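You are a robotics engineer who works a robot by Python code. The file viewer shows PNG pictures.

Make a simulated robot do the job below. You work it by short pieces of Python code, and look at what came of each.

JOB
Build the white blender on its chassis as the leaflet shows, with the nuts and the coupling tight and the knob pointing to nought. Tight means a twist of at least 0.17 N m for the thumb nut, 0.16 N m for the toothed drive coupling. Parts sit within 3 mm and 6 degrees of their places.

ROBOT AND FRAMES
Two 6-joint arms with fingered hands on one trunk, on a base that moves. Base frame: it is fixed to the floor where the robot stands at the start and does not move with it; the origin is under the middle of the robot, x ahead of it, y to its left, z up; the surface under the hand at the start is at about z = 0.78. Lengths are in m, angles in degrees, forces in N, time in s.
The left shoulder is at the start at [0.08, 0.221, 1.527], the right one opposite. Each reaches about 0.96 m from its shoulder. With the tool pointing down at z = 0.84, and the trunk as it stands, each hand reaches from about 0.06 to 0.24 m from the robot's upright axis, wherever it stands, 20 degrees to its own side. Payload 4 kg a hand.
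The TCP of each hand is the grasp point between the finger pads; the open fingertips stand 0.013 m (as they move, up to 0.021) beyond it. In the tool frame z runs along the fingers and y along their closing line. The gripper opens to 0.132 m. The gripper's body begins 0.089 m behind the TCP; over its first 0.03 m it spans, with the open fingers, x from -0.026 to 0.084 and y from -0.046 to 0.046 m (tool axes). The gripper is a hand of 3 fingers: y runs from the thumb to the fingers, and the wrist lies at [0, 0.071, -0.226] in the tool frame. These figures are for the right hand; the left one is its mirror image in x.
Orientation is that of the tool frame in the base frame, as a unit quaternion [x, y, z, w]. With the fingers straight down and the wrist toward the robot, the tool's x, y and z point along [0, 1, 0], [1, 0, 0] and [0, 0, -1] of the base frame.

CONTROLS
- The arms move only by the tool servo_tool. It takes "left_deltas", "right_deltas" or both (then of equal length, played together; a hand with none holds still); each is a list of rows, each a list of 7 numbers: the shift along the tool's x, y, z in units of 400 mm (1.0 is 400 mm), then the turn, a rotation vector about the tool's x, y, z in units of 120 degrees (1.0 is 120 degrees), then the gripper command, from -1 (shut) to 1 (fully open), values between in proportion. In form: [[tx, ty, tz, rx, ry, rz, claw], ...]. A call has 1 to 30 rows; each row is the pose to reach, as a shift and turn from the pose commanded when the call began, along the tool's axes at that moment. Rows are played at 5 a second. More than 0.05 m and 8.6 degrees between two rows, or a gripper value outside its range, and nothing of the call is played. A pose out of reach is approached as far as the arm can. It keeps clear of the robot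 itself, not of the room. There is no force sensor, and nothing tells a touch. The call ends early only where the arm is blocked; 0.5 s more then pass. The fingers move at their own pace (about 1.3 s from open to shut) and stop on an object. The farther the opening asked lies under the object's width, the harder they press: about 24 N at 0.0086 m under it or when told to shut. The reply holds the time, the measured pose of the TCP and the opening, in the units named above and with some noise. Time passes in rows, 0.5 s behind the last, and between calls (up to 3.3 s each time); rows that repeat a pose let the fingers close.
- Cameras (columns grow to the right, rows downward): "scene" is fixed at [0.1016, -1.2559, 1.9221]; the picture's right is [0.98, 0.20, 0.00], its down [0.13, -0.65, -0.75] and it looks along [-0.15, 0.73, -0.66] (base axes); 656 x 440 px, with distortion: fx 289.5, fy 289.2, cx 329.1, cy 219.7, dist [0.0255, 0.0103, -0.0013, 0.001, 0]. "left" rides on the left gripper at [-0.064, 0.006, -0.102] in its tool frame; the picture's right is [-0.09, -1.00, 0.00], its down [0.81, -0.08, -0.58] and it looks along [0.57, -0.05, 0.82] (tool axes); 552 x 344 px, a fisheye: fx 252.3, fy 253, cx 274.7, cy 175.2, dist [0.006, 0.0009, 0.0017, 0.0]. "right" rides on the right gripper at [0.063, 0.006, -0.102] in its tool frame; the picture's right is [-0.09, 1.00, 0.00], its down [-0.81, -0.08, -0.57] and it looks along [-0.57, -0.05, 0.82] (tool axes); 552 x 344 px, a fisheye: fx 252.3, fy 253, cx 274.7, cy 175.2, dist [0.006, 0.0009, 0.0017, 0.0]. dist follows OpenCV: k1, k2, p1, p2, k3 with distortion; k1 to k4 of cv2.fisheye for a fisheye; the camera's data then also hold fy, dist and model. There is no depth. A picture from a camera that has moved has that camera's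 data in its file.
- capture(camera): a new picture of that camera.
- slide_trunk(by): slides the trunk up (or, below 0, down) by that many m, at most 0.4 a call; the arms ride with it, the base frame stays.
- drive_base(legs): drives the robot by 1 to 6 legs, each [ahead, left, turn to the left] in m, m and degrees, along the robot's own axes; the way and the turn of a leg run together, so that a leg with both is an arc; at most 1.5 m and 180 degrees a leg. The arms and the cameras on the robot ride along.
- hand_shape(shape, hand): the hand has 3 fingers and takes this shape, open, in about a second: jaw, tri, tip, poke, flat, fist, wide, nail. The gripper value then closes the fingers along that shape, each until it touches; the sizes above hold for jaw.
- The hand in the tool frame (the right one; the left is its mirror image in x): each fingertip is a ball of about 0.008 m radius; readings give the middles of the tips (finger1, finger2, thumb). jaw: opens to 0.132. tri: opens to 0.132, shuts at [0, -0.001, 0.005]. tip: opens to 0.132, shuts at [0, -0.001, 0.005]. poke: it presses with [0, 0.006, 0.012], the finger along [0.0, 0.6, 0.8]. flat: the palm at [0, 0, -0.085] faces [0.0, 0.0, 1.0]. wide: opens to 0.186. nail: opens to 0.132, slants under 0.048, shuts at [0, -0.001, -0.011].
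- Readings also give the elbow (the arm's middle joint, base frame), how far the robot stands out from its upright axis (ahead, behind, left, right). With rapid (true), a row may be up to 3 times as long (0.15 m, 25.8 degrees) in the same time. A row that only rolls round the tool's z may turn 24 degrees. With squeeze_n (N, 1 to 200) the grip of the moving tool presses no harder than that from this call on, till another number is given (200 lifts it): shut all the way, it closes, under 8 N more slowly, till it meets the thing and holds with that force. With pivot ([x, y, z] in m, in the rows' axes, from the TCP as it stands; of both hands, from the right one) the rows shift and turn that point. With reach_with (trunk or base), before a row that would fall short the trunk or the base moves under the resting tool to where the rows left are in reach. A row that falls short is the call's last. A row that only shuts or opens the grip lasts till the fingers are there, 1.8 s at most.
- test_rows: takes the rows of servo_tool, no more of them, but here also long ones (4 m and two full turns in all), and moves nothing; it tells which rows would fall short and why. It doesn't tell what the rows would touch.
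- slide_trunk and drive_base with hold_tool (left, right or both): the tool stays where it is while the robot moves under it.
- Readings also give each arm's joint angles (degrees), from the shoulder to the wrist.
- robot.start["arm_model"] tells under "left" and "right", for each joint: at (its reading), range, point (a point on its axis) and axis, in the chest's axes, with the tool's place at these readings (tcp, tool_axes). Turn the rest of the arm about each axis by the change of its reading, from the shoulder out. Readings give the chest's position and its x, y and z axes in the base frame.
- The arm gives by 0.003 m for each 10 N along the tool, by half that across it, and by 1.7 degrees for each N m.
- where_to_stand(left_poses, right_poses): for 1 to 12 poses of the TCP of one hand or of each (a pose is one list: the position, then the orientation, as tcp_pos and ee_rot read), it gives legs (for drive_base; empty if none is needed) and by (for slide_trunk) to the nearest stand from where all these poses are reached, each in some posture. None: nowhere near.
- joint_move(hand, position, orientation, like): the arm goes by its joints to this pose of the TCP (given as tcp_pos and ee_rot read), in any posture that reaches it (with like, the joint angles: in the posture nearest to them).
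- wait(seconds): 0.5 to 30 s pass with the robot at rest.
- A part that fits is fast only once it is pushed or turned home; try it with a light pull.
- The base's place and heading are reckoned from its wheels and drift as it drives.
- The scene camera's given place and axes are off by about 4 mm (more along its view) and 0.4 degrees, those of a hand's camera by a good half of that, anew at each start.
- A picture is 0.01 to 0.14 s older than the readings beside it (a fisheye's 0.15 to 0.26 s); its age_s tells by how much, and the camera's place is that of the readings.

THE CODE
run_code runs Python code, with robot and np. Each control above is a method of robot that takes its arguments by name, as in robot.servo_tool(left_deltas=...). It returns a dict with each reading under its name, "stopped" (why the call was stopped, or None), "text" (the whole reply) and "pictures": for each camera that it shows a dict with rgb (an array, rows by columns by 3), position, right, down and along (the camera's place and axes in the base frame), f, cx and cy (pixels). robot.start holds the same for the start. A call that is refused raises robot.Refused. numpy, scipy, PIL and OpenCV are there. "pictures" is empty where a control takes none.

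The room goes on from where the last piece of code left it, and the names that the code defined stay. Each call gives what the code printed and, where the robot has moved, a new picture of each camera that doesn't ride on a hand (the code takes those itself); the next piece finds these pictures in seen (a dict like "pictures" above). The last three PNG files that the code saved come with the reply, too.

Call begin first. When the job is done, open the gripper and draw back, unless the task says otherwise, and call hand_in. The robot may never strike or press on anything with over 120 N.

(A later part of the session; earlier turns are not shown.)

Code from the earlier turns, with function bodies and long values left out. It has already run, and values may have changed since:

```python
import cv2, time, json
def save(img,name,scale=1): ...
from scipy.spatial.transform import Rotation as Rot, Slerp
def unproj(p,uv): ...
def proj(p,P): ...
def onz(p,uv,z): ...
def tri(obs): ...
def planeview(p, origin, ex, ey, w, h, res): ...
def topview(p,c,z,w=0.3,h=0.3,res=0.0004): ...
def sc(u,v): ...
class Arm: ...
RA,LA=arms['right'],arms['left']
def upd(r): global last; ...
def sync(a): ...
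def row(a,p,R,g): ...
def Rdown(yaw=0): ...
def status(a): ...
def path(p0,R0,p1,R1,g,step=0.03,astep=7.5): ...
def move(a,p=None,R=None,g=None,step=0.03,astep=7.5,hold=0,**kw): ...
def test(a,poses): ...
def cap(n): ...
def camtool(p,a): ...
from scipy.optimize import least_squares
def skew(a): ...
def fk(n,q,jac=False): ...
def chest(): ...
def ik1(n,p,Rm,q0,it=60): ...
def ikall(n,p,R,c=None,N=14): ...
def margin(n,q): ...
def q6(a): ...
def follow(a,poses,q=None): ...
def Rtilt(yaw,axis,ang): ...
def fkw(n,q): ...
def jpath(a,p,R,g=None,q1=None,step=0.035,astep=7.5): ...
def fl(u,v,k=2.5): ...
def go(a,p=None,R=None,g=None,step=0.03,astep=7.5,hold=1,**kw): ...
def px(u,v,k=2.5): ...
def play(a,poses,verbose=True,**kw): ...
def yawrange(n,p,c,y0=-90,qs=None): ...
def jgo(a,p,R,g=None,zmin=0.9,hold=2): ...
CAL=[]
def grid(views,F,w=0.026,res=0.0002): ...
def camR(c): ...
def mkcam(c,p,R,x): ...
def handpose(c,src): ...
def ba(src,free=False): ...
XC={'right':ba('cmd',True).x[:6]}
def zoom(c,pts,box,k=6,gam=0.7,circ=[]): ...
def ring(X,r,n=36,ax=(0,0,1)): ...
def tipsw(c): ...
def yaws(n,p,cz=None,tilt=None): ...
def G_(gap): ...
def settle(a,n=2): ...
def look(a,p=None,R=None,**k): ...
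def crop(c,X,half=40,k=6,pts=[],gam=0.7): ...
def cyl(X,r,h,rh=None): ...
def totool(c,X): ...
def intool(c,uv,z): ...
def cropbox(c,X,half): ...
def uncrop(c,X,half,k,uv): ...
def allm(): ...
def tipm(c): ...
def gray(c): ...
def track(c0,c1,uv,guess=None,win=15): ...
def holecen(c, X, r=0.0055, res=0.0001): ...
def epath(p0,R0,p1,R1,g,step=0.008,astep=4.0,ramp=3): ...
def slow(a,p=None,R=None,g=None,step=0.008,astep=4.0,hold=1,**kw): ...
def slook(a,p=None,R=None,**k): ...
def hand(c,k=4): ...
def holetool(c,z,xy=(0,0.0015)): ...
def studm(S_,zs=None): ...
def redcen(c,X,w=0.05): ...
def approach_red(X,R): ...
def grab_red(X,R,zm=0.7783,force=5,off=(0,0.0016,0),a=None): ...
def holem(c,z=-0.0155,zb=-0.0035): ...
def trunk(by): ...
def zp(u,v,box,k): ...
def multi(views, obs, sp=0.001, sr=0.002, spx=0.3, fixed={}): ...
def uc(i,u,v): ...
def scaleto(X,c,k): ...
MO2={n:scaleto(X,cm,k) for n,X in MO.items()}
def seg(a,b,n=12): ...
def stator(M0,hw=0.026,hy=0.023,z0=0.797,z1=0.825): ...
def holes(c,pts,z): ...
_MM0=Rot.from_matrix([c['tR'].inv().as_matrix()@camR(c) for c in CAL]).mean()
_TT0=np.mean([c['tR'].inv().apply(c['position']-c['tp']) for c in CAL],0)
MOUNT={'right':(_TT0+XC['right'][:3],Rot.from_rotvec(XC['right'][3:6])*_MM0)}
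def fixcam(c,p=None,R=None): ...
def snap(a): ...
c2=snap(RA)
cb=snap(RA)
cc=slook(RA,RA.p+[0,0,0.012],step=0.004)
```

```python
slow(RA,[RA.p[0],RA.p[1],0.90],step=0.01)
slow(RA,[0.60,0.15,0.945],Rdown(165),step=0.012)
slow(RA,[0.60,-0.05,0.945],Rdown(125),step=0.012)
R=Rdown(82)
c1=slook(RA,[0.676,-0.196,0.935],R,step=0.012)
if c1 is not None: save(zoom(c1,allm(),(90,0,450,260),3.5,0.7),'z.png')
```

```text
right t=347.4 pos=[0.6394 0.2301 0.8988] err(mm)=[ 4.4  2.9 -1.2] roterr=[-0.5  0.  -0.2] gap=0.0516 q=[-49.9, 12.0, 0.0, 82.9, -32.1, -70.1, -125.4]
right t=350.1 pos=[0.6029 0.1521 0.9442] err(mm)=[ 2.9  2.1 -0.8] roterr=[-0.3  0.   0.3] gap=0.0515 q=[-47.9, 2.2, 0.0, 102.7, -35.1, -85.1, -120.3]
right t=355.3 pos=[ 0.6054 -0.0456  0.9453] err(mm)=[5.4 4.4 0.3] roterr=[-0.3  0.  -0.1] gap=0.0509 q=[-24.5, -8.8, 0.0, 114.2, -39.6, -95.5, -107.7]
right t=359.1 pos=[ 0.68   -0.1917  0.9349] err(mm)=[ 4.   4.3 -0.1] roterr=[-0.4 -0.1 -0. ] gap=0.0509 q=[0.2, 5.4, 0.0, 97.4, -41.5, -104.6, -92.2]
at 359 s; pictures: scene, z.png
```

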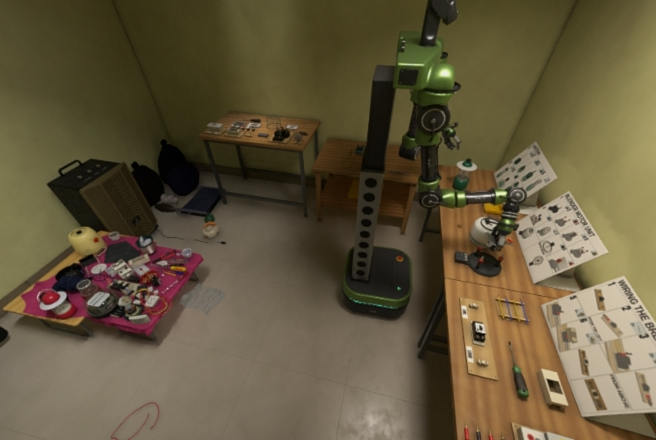

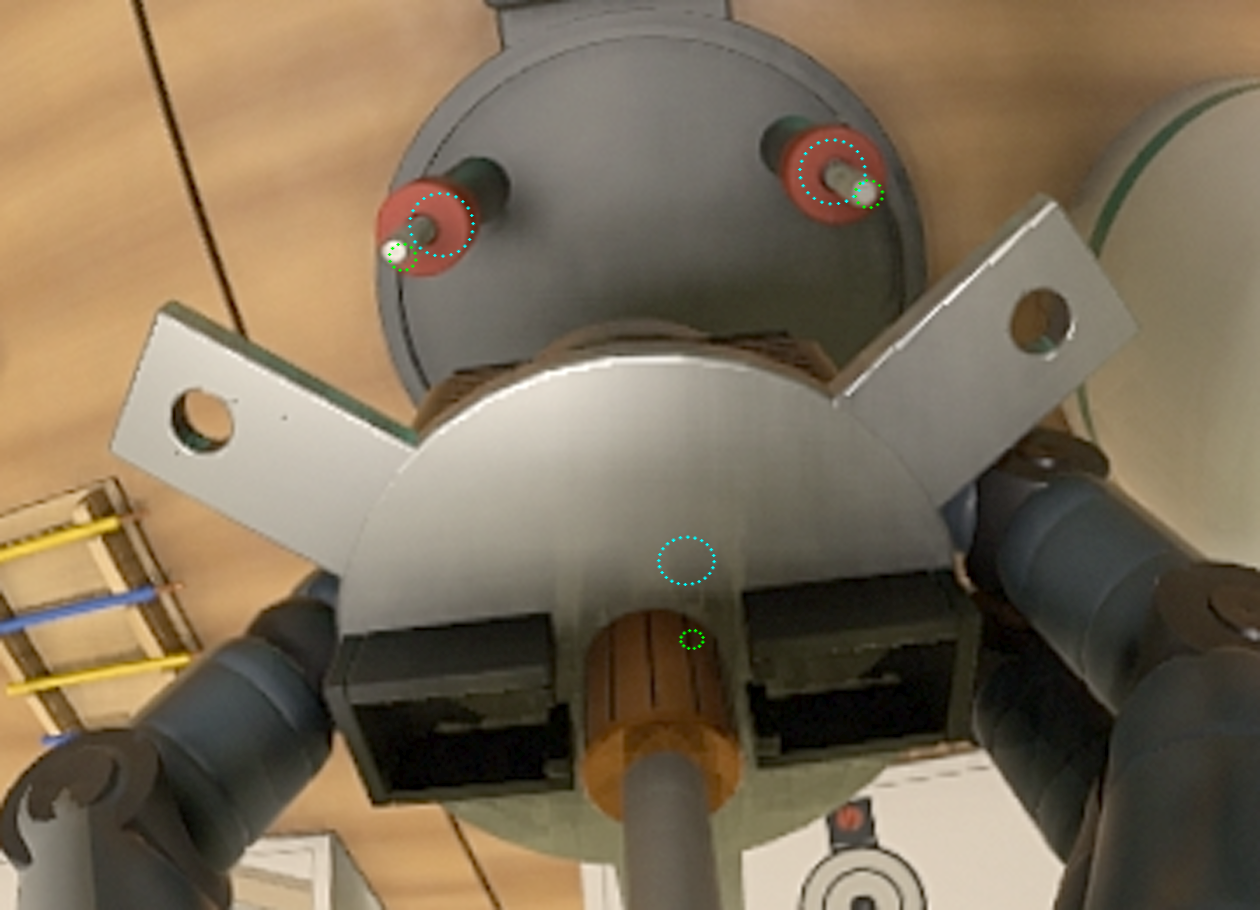

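```python
def pair_depth(f,d,z0):
    s=least_squares(lambda z:[np.linalg.norm(f(z[0])[0]-f(z[0])[1])-d],[z0],x_scale=1e-3); return s.x[0],f(s.x[0])
bx=(90,0)
zt,Ht=pair_depth(lambda z:[intool(c1,zp(202,421,bx,3.5),z),intool(c1,zp(1041,321,bx,3.5),z)],0.0836,-0.025); print(zt,Ht)
ztb,Htb=pair_depth(lambda z:[intool(cb,zp(104,200,(100,30),2.2),z),intool(cb,zp(637,136,(100,30),2.2),z)],0.0836,-0.025); print(ztb,Htb)
zs,Sw=pair_depth(lambda z:[onz(c1,zp(395,251,bx,3.5),z),onz(c1,zp(865,193,bx,3.5),z)],0.0836,0.878); print(zs,Sw)
def fitpose(Ht,Sw):
    # yaw and position of a straight-down tool that puts tool points Ht over world points Sw
    def f(x): return (np.array([x[0],x[1],0])+Rdown(x[2]).apply(np.array(Ht))-np.array(Sw))[:,:2].ravel()
    s=least_squares(f,[RA.p[0],RA.p[1],82.],x_scale=[1e-3,1e-3,1]); return s.x
x=fitpose(Ht,Sw); print(x)
R=Rdown(x[2])
c2=slook(RA,[x[0],x[1],0.90],R,step=0.006)
c3=slook(RA,[x[0],x[1],0.875],R,step=0.005)
def st2(): return [(ring([s_[0],s_[1],0.8779],0.002,10),(0,255,0)) for s_ in Sw]+[(ring([s_[0],s_[1],0.8565],0.01,30),(0,255,255)) for s_ in Sw]
save(np.vstack([np.hstack([zoom(c,st2(),(115,45,235,150),5.5,0.7),zoom(c,st2(),(305,20,425,125),5.5,0.7)]) for c in (c2,c3)]),'z.png')
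```

```text
-0.02166708611424617 [array([ 0.0355, -0.041 , -0.0217]), array([ 0.0369,  0.0426, -0.0217])]
-0.022657245222854238 [array([ 0.0356, -0.0406, -0.0227]), array([ 0.0372,  0.043 , -0.0227])]
0.8787128745309992 [array([ 0.635 , -0.2312,  0.8787]), array([ 0.645 , -0.1482,  0.8787])]
[ 0.6757 -0.1954 82.1405]
right t=361.2 pos=[ 0.6807 -0.1919  0.8996] err(mm)=[ 5.   3.5 -0.4] roterr=[-0.4 -0.2 -0.1] gap=0.0509 q=[0.1, 5.0, 0.0, 92.0, -40.6, -100.2, -88.1]
right t=363.3 pos=[ 0.6798 -0.1933  0.8745] err(mm)=[ 4.1  2.1 -0.5] roterr=[-0.4 -0.2 -0.1] gap=0.0509 q=[0.2, 5.1, 0.0, 87.8, -40.2, -97.0, -85.5]
at 363 s; pictures: scene, z.png
```

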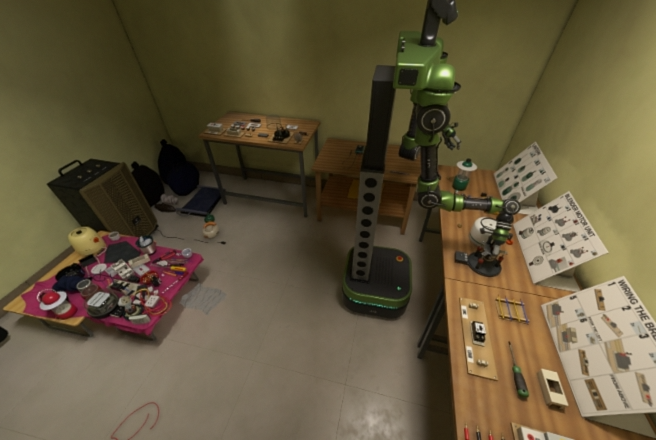

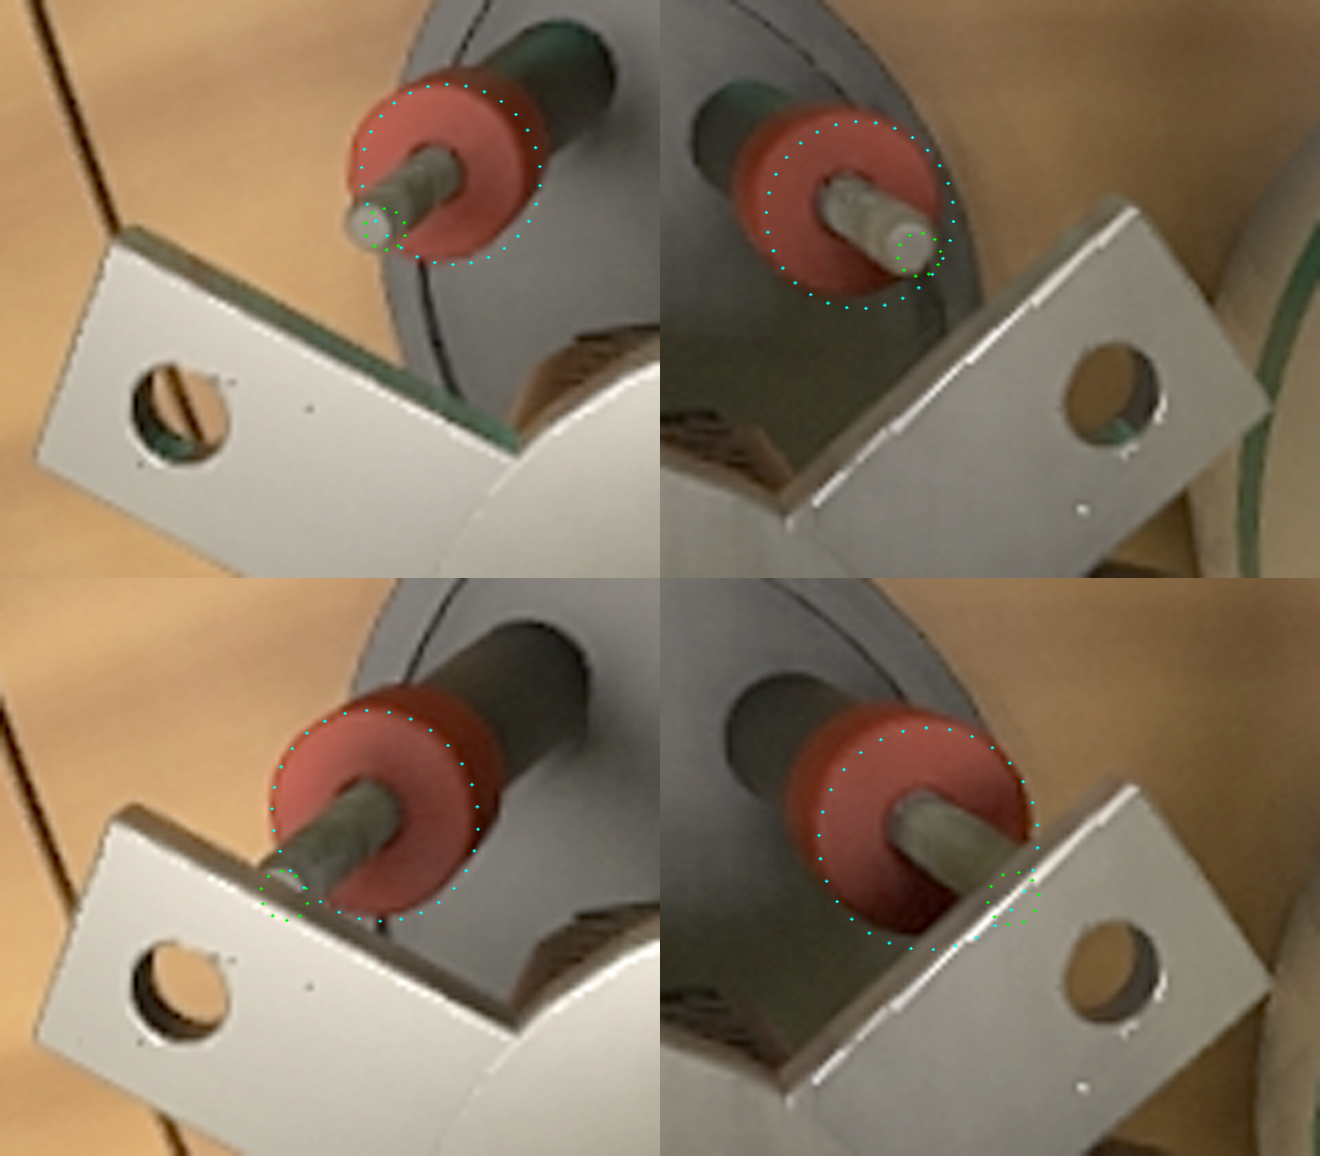

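```python
def mview(cs): return np.vstack([np.hstack([zoom(c,st2(),(125,75,215,140),6,0.7),zoom(c,st2(),(325,50,415,115),6,0.7)]) for c in cs])
p0=RA.p+R.apply([0.0002,-0.0002,0])
cs=[slook(RA,[p0[0],p0[1],z],step=0.003) for z in (0.863,0.860)]
save(mview(cs),'z.png')
```

```text
right t=365.2 pos=[ 0.6799 -0.1936  0.8617] err(mm)=[ 4.4  2.  -1.3] roterr=[-0.4 -0.2 -0.1] gap=0.0509 q=[0.3, 5.3, 0.0, 85.4, -40.0, -95.4, -84.2]
right t=366.3 pos=[ 0.679  -0.1913  0.8601] err(mm)=[3.5 4.3 0.1] roterr=[-0.1 -0.2 -0.1] gap=0.0509 q=[0.3, 5.3, 0.0, 85.2, -39.9, -95.2, -84.1]
at 366 s; pictures: scene, z.png
```

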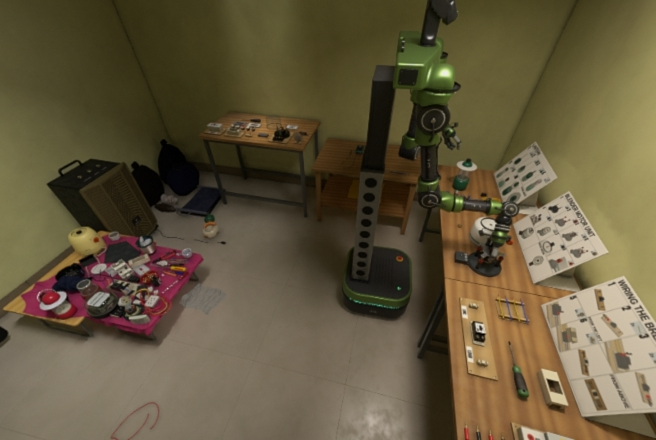

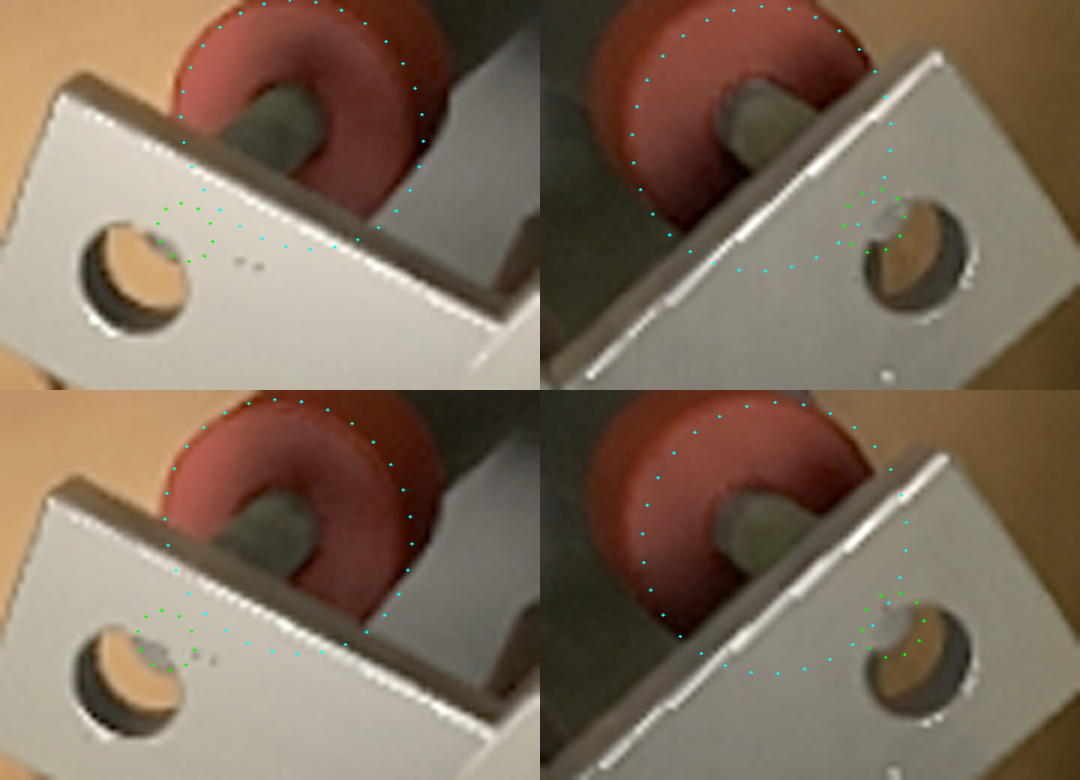

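```python
cN=cs[-1]
save(np.hstack([zoom(c,[],(130,60,420,344),2.5,0.6) for c in (cb,cN)]),'z.png')
g0=cv2.cvtColor(c3['rgb'],cv2.COLOR_RGB2GRAY); g1=cv2.cvtColor(cN['rgb'],cv2.COLOR_RGB2GRAY)
save(zoom({'rgb':np.dstack([g0,g1,g1])},[],(130,60,420,344),4,0.6),'d.png')
```

```text
at 366 s; pictures: z.png, d.png
```

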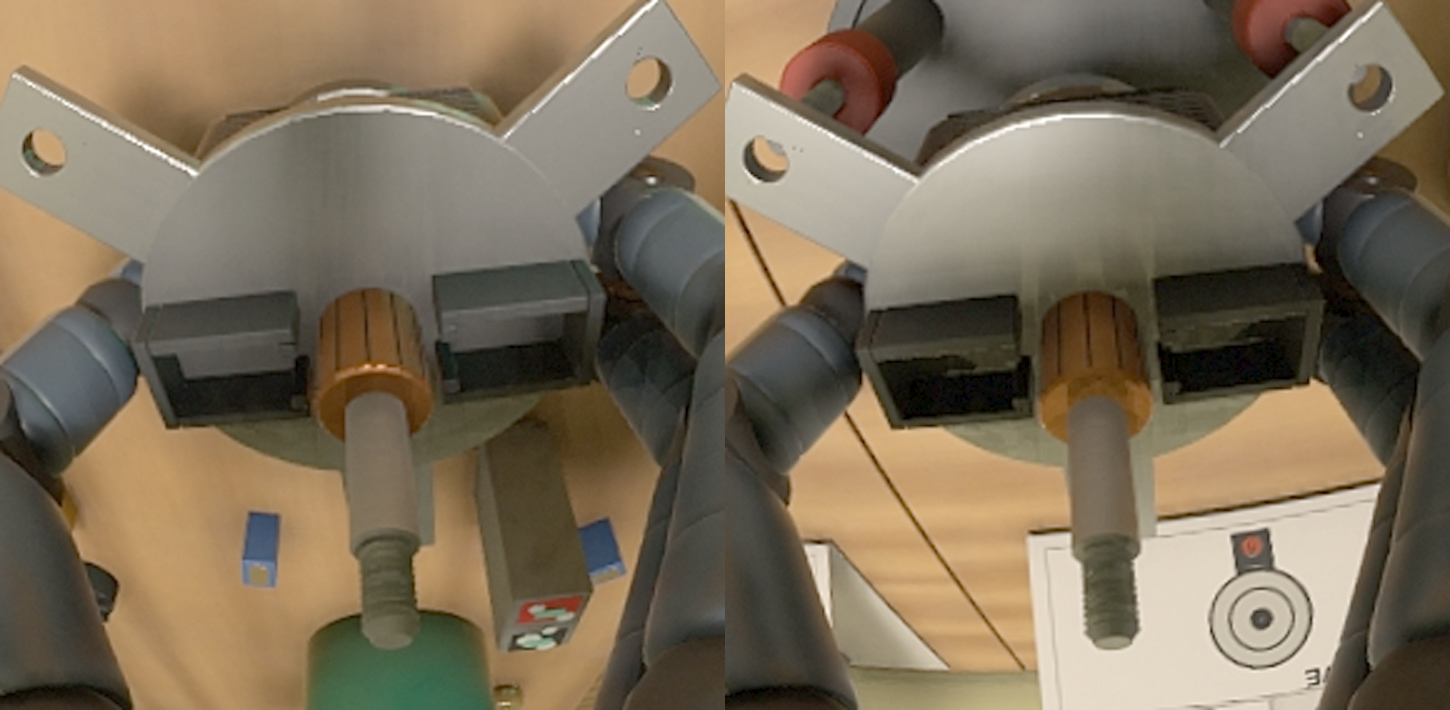

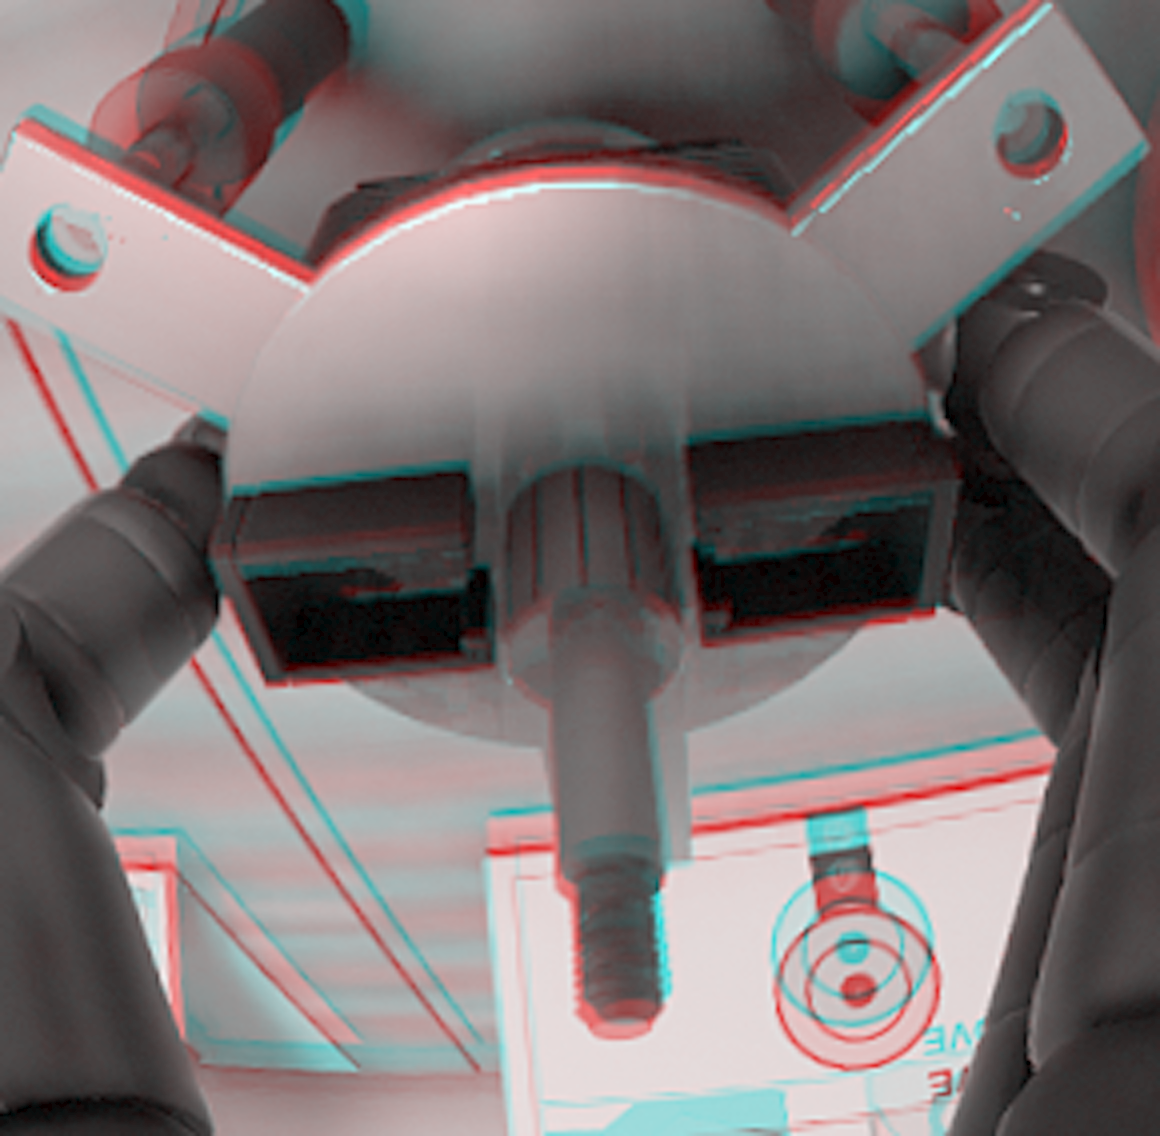

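```python
c4=slook(RA,RA.p+[0,0,0.004],step=0.002)
c5=slook(RA,RA.p+R.apply([0.0010,-0.0004,0]),step=0.002)
def hole_edges(c,Ht_):
    o=[]
    for h in Ht_:
        o.append((ring(c['cp']+c['cR'].apply(h),0.0034,16),(255,0,255))); o.append((ring(c['cp']+c['cR'].apply(h+[0,0,0.004]),0.0034,16),(255,255,0)))
    return o
save(mview([c4,c5]),'z.png')
```

```text
right t=368.0 pos=[ 0.6783 -0.1923  0.8625] err(mm)=[ 2.8  3.3 -1.5] roterr=[-0.4 -0.2  0.1] gap=0.0509 q=[0.2, 5.1, 0.0, 85.8, -40.1, -95.5, -84.2]
right t=368.9 pos=[ 0.6773 -0.1926  0.8643] err(mm)=[2.8 3.2 0.3] roterr=[-0.4 -0.2  0.1] gap=0.0509 q=[0.3, 5.0, 0.0, 86.1, -40.1, -95.6, -84.4]
at 369 s; pictures: scene, z.png
```

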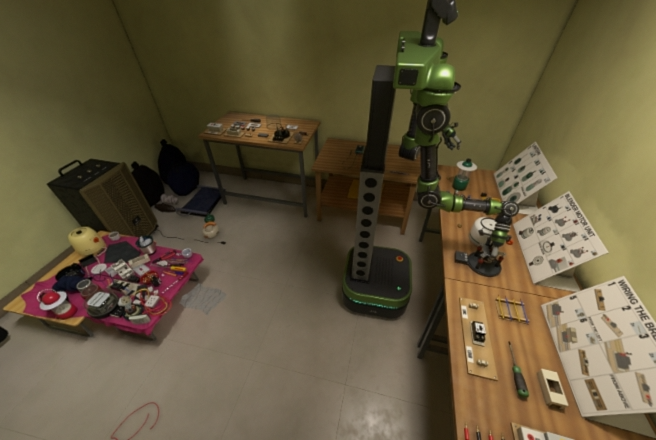

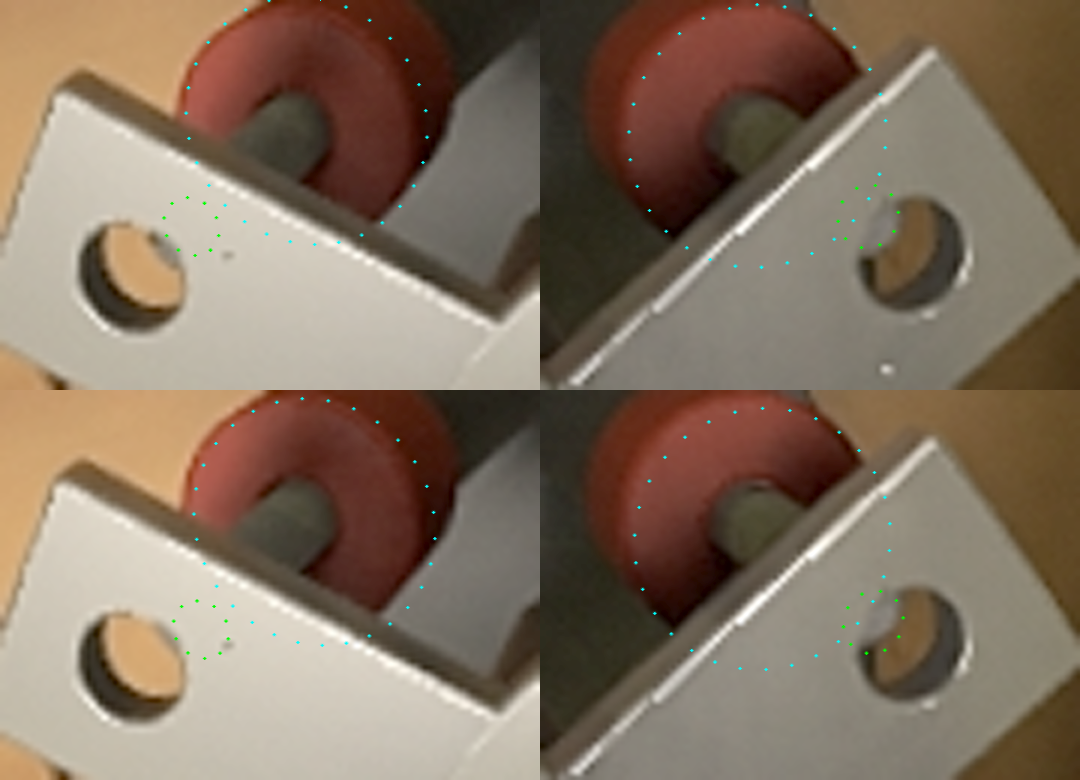

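```python
def rel(c,hl,hr,sl,sr):
    L=lambda p:zp(p[0],p[1]%390,(125,75),6); Rr=lambda p:zp(p[0]-540,p[1]%390,(325,50),6)
    z1,Hh=pair_depth(lambda z:[intool(c,L(hl),z),intool(c,Rr(hr),z)],0.0836,-0.025)
    z2,Ss=pair_depth(lambda z:[intool(c,L(sl),z),intool(c,Rr(sr),z)],0.0836,0.0)
    print('holes',np.round(np.array(Hh)*1e3,2).tolist(),'studs',np.round(np.array(Ss)*1e3,2).tolist(),'d',np.round((np.array(Ss)-np.array(Hh))*1e3,2).tolist())
rel(c5,(132,667),(912,643),(295,524),(760,528))
rel(cN,(128,683),(918,661),(276,531),(763,536))
rel(cs[0],(135,278),(918,257),(287,127),(760,123))
```

```text
holes [[35.32, -41.28, -21.91], [36.88, 42.31, -21.91]] studs [[34.87, -41.17, 6.37], [37.01, 42.4, 6.37]] d [[-0.46, 0.11, 28.28], [0.13, 0.09, 28.28]]
holes [[34.72, -41.28, -22.91], [36.15, 42.31, -22.91]] studs [[35.22, -41.74, 3.98], [36.97, 41.84, 3.98]] d [[0.5, -0.46, 26.89], [0.82, -0.46, 26.89]]
holes [[35.29, -40.98, -22.1], [36.71, 42.61, -22.1]] studs [[35.69, -41.38, 5.75], [38.27, 42.18, 5.75]] d [[0.4, -0.41, 27.84], [1.57, -0.44, 27.84]]
at 369 s; pictures: none, as the robot has not moved
```

```python
R=Rot.from_euler('z',0.45,degrees=True)*R
p0=RA.p+R.apply([-0.0001,0.0003,0])
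cs=[slook(RA,[p0[0],p0[1],z],R,step=0.002) for z in (0.861,0.858,0.855)]
save(mview(cs),'z.png')
```

```text
right t=370.2 pos=[ 0.679  -0.1916  0.8607] err(mm)=[ 4.4  4.  -0.3] roterr=[-0.4 -0.2  0.1] gap=0.0509 q=[0.2, 5.0, 0.0, 85.7, -40.1, -95.1, -84.5]
right t=371.5 pos=[ 0.6779 -0.1929  0.858 ] err(mm)=[3.3 2.7 0. ] roterr=[-0.4 -0.2 -0. ] gap=0.0509 q=[0.2, 5.2, 0.0, 84.9, -40.1, -94.6, -84.1]
right t=372.8 pos=[ 0.6784 -0.1928  0.8543] err(mm)=[ 3.8  2.8 -0.7] roterr=[-0.4 -0.2  0.1] gap=0.0509 q=[0.2, 5.2, 0.0, 84.2, -40.0, -94.1, -83.7]
at 373 s; pictures: scene, z.png
```

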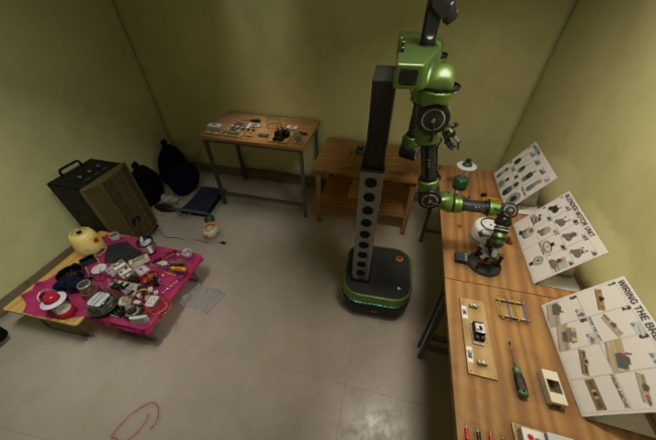

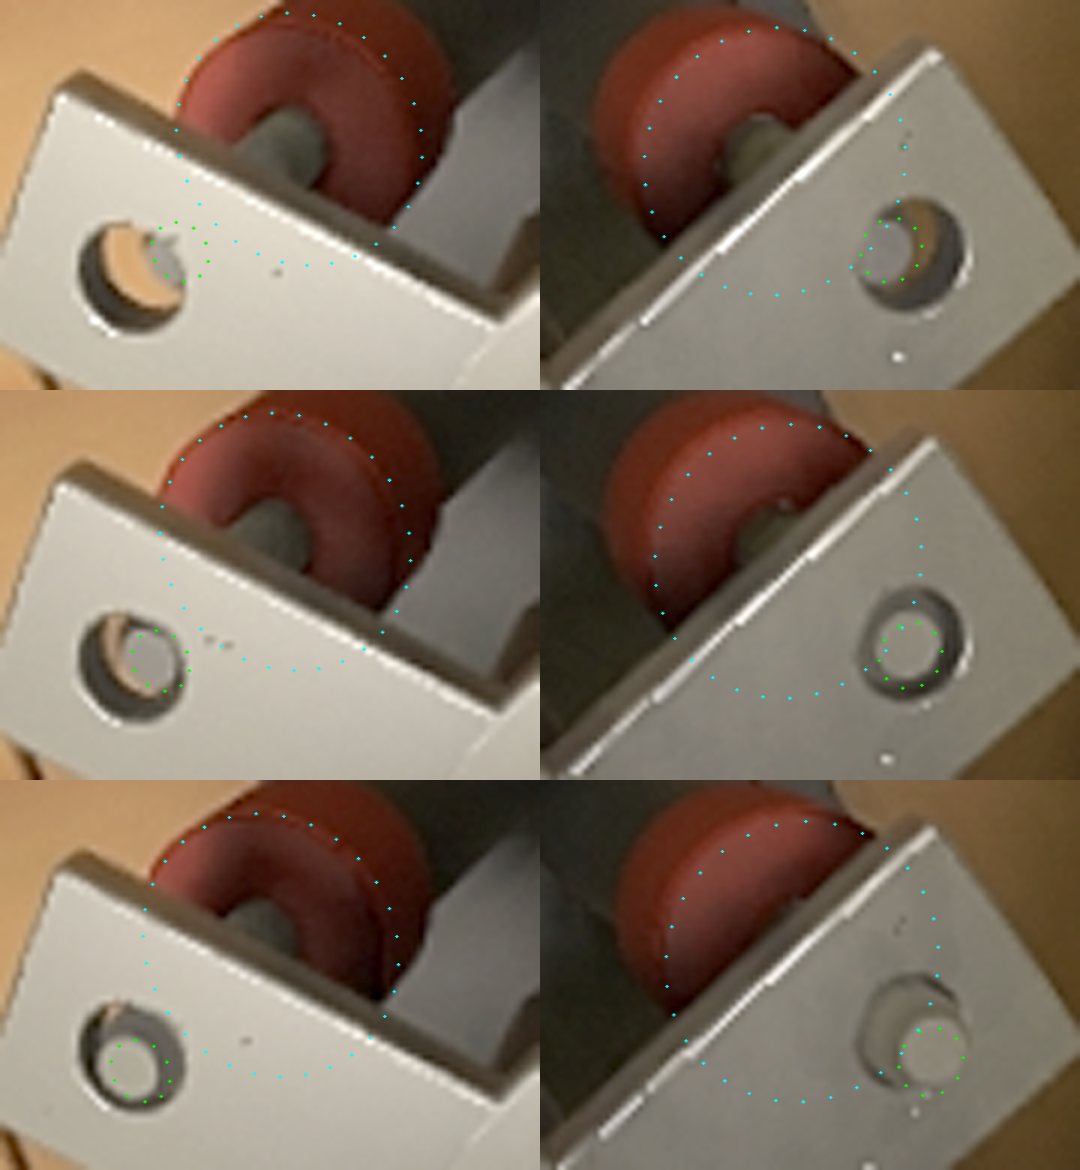

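```python
cs=[slook(RA,[p0[0],p0[1],z],R,step=0.003) for z in (0.848,0.841,0.837)]
save(np.vstack([zoom(c,[],(110,50,440,200),3,0.7) for c in cs]),'z.png')
```

```text
right t=374.3 pos=[ 0.6782 -0.1923  0.8475] err(mm)=[ 3.6  3.3 -0.5] roterr=[-0.4 -0.2  0.1] gap=0.0509 q=[0.3, 5.3, 0.0, 83.0, -40.0, -93.1, -83.0]
right t=375.8 pos=[ 0.6782 -0.1926  0.8408] err(mm)=[ 3.6  3.  -0.2] roterr=[-0.4 -0.2  0.1] gap=0.0509 q=[0.2, 5.5, 0.0, 81.7, -40.0, -92.3, -82.3]
right t=377.1 pos=[ 0.6783 -0.1925  0.8389] err(mm)=[3.7 3.1 1.9] roterr=[-0.  -0.2 -0. ] gap=0.0513 q=[0.4, 5.6, 0.0, 81.1, -39.6, -91.9, -82.2]
at 377 s; pictures: scene, z.png
```

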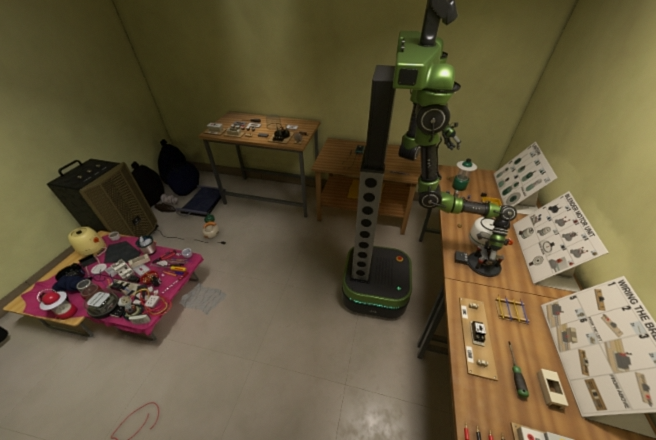

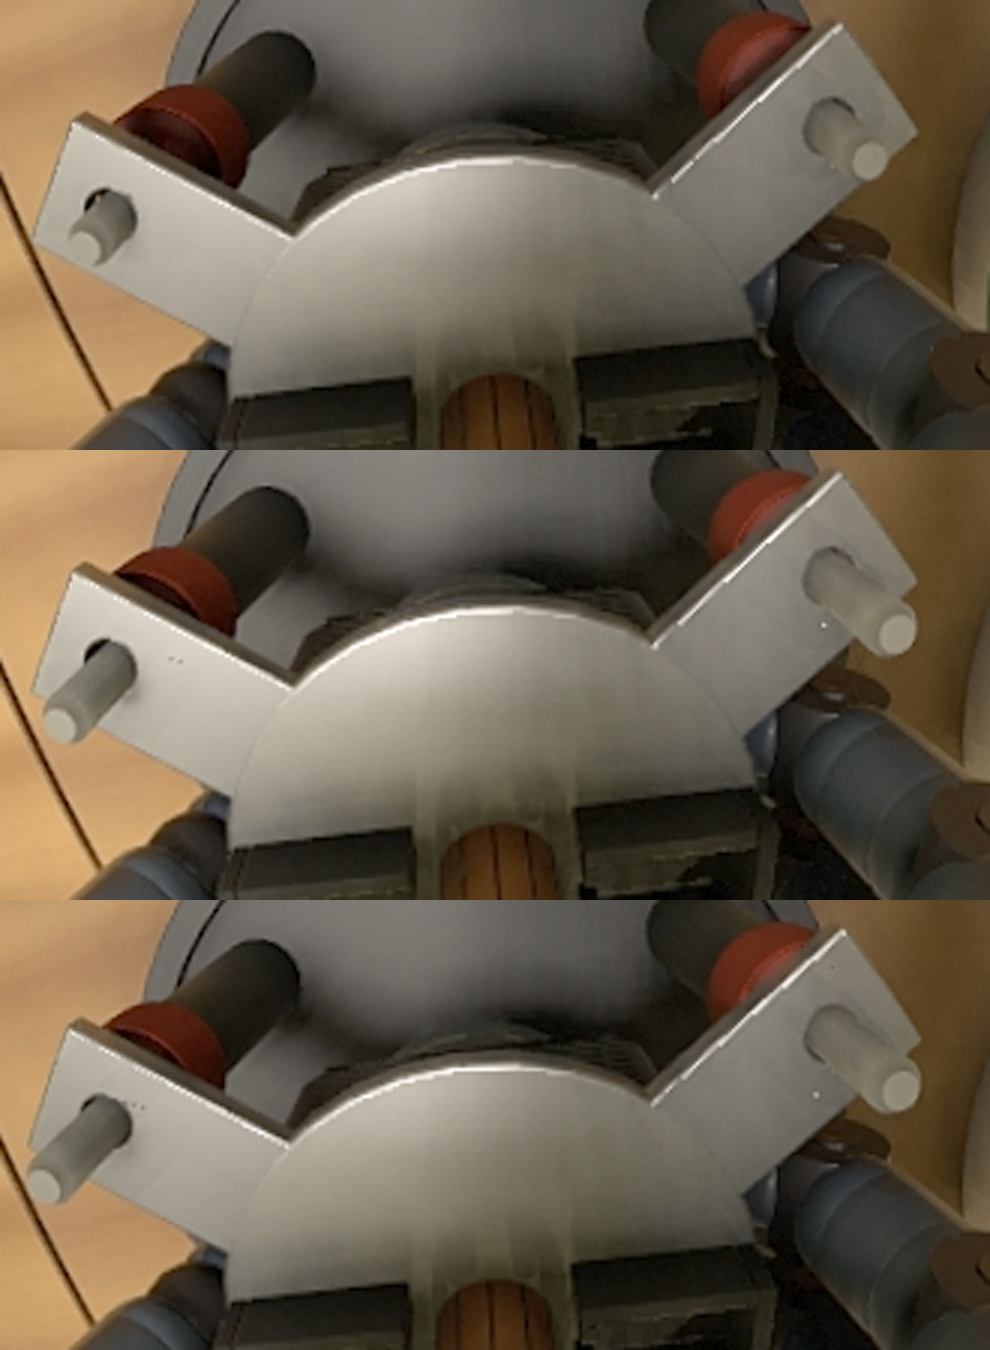

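```python
play(RA,[(RA.p,RA.R,G_(0.06))]*2+[(RA.p,RA.R,G_(0.095))]*3)
slow(RA,RA.p+[0,0,0.07],step=0.01)
Q=[look(RA,[0.70,-0.196,0.935],R)]
Q.append(look(RA,[0.70,-0.16,0.935],Rdown(130)))
Q.append(look(RA,[0.74,-0.22,0.94],Rtilt(90,'y',0)))
CCn=np.array([0.675,-0.195,0.86])
save(np.hstack([crop(c,CCn,95,3.5,gam=0.7) for c in Q[:2]]),'z.png')
save(crop(Q[2],CCn,95,3.5,gam=0.7),'z2.png')
```

```text
right t=379.5 pos=[ 0.6785 -0.1925  0.8362] err(mm)=[ 3.9  3.1 -0.8] roterr=[-0.2 -0.2 -0.2] gap=0.0942 q=[0.1, 5.7, 0.0, 80.6, -39.9, -91.8, -81.6]
right t=381.9 pos=[ 0.6782 -0.1917  0.9075] err(mm)=[3.6 3.9 0.5] roterr=[-0.2 -0.2 -0.2] gap=0.0942 q=[0.1, 4.8, 0.0, 93.4, -40.8, -100.8, -89.3]
right t=383.0 pos=[ 0.7044 -0.1919  0.9343] err(mm)=[ 4.4  4.1 -0.7] roterr=[-0.3 -0.3 -0.2] gap=0.0942 q=[0.2, 9.1, 0.0, 92.6, -41.3, -103.4, -91.8]
right t=385.1 pos=[ 0.7035 -0.1558  0.9347] err(mm)=[ 3.5  4.2 -0.3] roterr=[-0.1 -0.1  0.1] gap=0.0942 q=[-2.7, 0.8, 0.0, 102.7, -31.5, -78.3, -127.8]
right t=387.2 pos=[ 0.7461 -0.2157  0.9411] err(mm)=[6.1 4.3 1.1] roterr=[-0.1 -0.2  0.2] gap=0.0942 q=[3.2, 14.0, 0.0, 87.2, -40.3, -96.4, -99.5]
at 387 s; pictures: scene, z.png, z2.png
```

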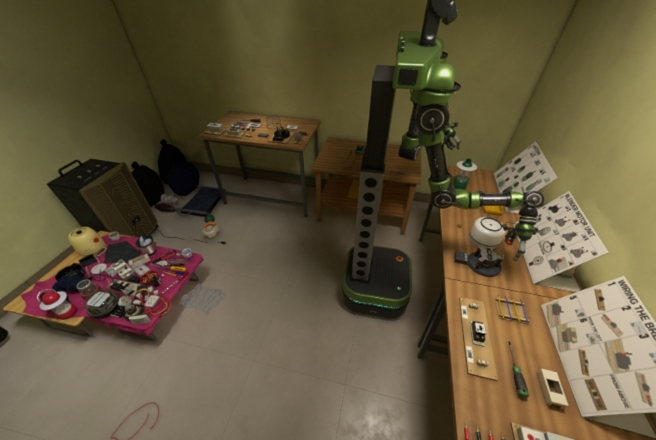

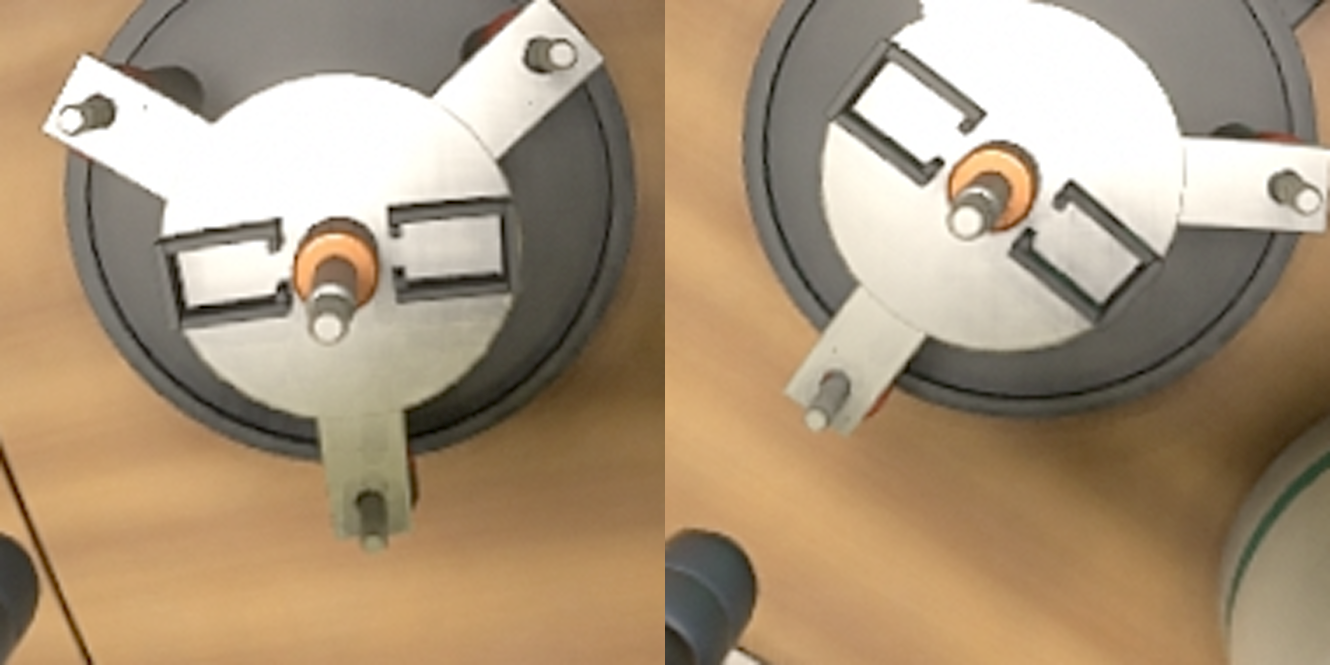

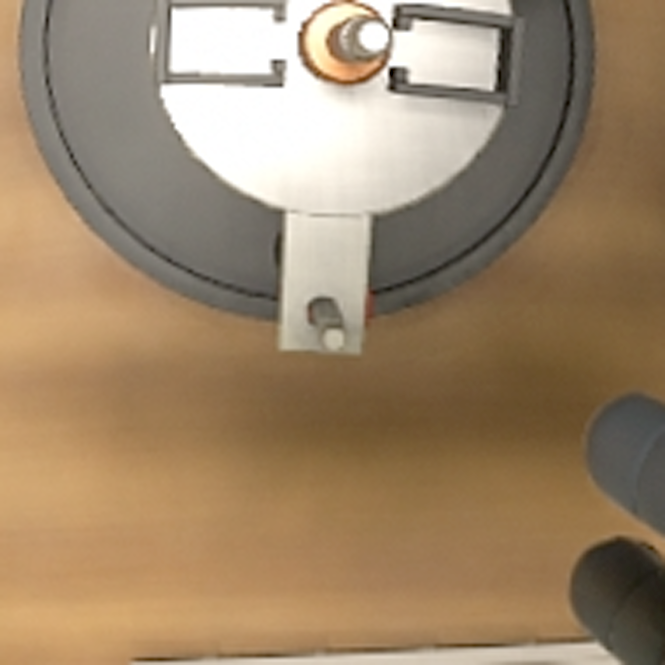

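```python
def uq(i,u,v): return (i,uncrop(Q[i],CCn,95,3.5,(u%665,v)))
st,Qc=multi(Q,dict(sL=[uq(0,561,52),uq(1,1307,199)],sF=[uq(0,374,543),uq(1,816,420),uq(2,334,339)],tip=[uq(0,327,326),uq(1,965,222),uq(2,371,38)],
   pL=[uq(0,511,291),uq(1,1101,322),uq(2,515,106)],pR=[uq(0,181,329),uq(1,829,113),uq(2,156,82)]))
for n in st: print(n,st[n])
print('sR',onz(Qc[0],uq(0,69,122)[1],0.878))
go(RA,[0.62,-0.10,0.95],Rdown(110))
trunk(0.09)
go(RA,[0.59,0.05,0.95],Rdown(100))
play(RA,[(RA.p,RA.R,G_(0.05))]*2)
N1=np.array([0.594,0.073,0.795])
n1=look(RA,[0.594,0.073,0.85],Rdown(100))
n2=look(RA,[0.565,0.073,0.825],Rdown(100))
n3=look(RA,[0.594,0.073,0.815],Rdown(100))
save(np.hstack([crop(c,N1,40,6,gam=0.7) for c in (n1,n2,n3)]),'z.png')
```

```text
rms px 0.32 max 0.66 shifts [[-0.3, -0.3, 1.8], [0.1, 0.3, -0.1], [0.1, -0.0, -1.8]]
sL [ 0.6435 -0.1436  0.8578]
sF [ 0.7293 -0.2011  0.8804]
tip [ 0.6753 -0.1953  0.9089]
pL [ 0.6875 -0.1632  0.8669]
pR [ 0.6794 -0.2289  0.8671]
sR [ 0.6336 -0.2332  0.878 ]
right t=389.1 pos=[ 0.6246 -0.0969  0.9508] err(mm)=[4.6 3.1 0.8] roterr=[-0.1 -0.  -0.1] gap=0.0942 q=[-15.4, -5.6, 0.0, 112.1, -40.7, -99.7, -103.9]
right t=390.8 pos=[ 0.6239 -0.0958  1.0405] err(mm)=[3.9 4.2 0.5] roterr=[-0.1 -0.  -0.1] gap=0.0942 q=[-15.4, -5.6, 0.0, 112.6, -40.7, -100.1, -104.2]
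left t=390.8 pos=[0.5594 0.5498 1.1201] err(mm)=[ 1.6  1.9 -2.4] roterr=[0.1 0.  0. ] gap=0.0273 q=[66.6, -9.9, 0.0, 119.2, 70.6, -105.5, 76.2]
[0.1927, 0.1, 1.5793] [-0.834, 0.006]
right t=392.9 pos=[0.5955 0.051  0.9487] err(mm)=[ 5.5  1.  -1.3] roterr=[-0.1  0.1  0.1] gap=0.0942 q=[-37.9, 2.0, 0.0, 89.3, -36.9, -108.7, -68.7]
right t=394.4 pos=[0.5956 0.051  0.9487] err(mm)=[ 5.6  1.  -1.3] roterr=[-0.1  0.1  0.1] gap=0.0486 q=[-37.9, 2.0, 0.0, 89.3, -36.9, -108.7, -68.7]
right t=395.9 pos=[0.5961 0.075  0.8511] err(mm)=[2.1 2.  1.1] roterr=[-0.1  0.1  0.1] gap=0.0498 q=[-40.1, 8.7, 0.0, 64.2, -34.0, -94.9, -56.0]
right t=397.1 pos=[0.569  0.0746 0.8247] err(mm)=[ 4.   1.6 -0.3] roterr=[-0.1  0.1  0.1] gap=0.0498 q=[-42.9, 7.2, 0.0, 61.4, -32.8, -92.7, -51.5]
right t=398.2 pos=[0.6001 0.0749 0.8147] err(mm)=[ 6.1  1.9 -0.3] roterr=[-0.1  0.1  0.1] gap=0.0498 q=[-40.0, 12.3, 0.0, 52.6, -33.9, -88.2, -51.6]
at 398 s; pictures: scene, z.png
```

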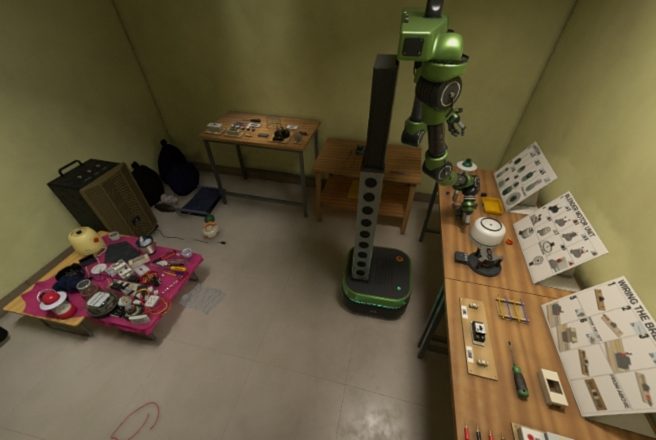

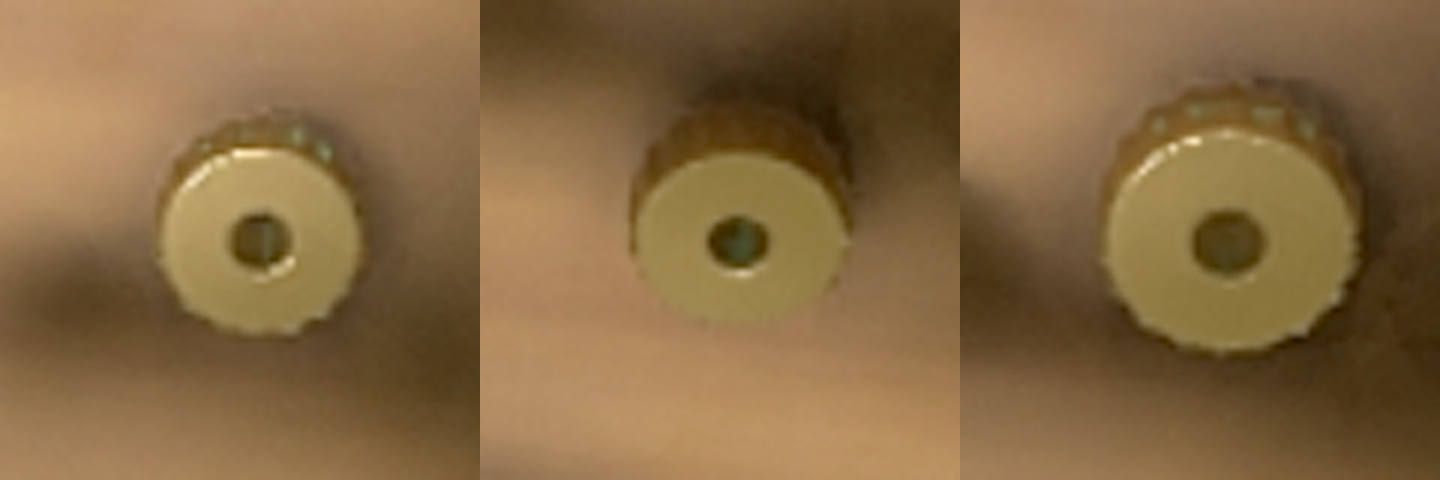

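```python
nv=[n1,n2,n3]
o,nvc=multi(nv,dict(h=[(i,uncrop(nv[i],N1,40,6,uv)) for i,uv in enumerate([(260,240),(738-480,242),(1228-960,242)])])); print(o)
X=onz(n3,uncrop(n3,N1,40,6,(1228-960,242)),0.7937); print(X)
ims=[]
for c,uv in zip(nv,[(260,240),(738-480,242),(1228-960,242)]):
    Xc=onz(c,uncrop(c,N1,40,6,uv),0.7937); print(Xc)
    ims.append(crop(c,Xc,30,8,cyl(Xc,0.012,0.012,0.0033),gam=0.6))
save(np.hstack(ims),'z.png')
```

```text
rms px 0.01 max 0.02 shifts [[-0.0, 0.2, -0.0], [0.0, 0.2, 0.0], [0.0, -0.4, -0.0]]
{'h': array([0.5934, 0.0745, 0.7949])}
[0.594  0.075  0.7937]
[0.5939 0.0744 0.7937]
[0.5942 0.0744 0.7937]
[0.594  0.075  0.7937]
at 398 s; pictures: z.png
```

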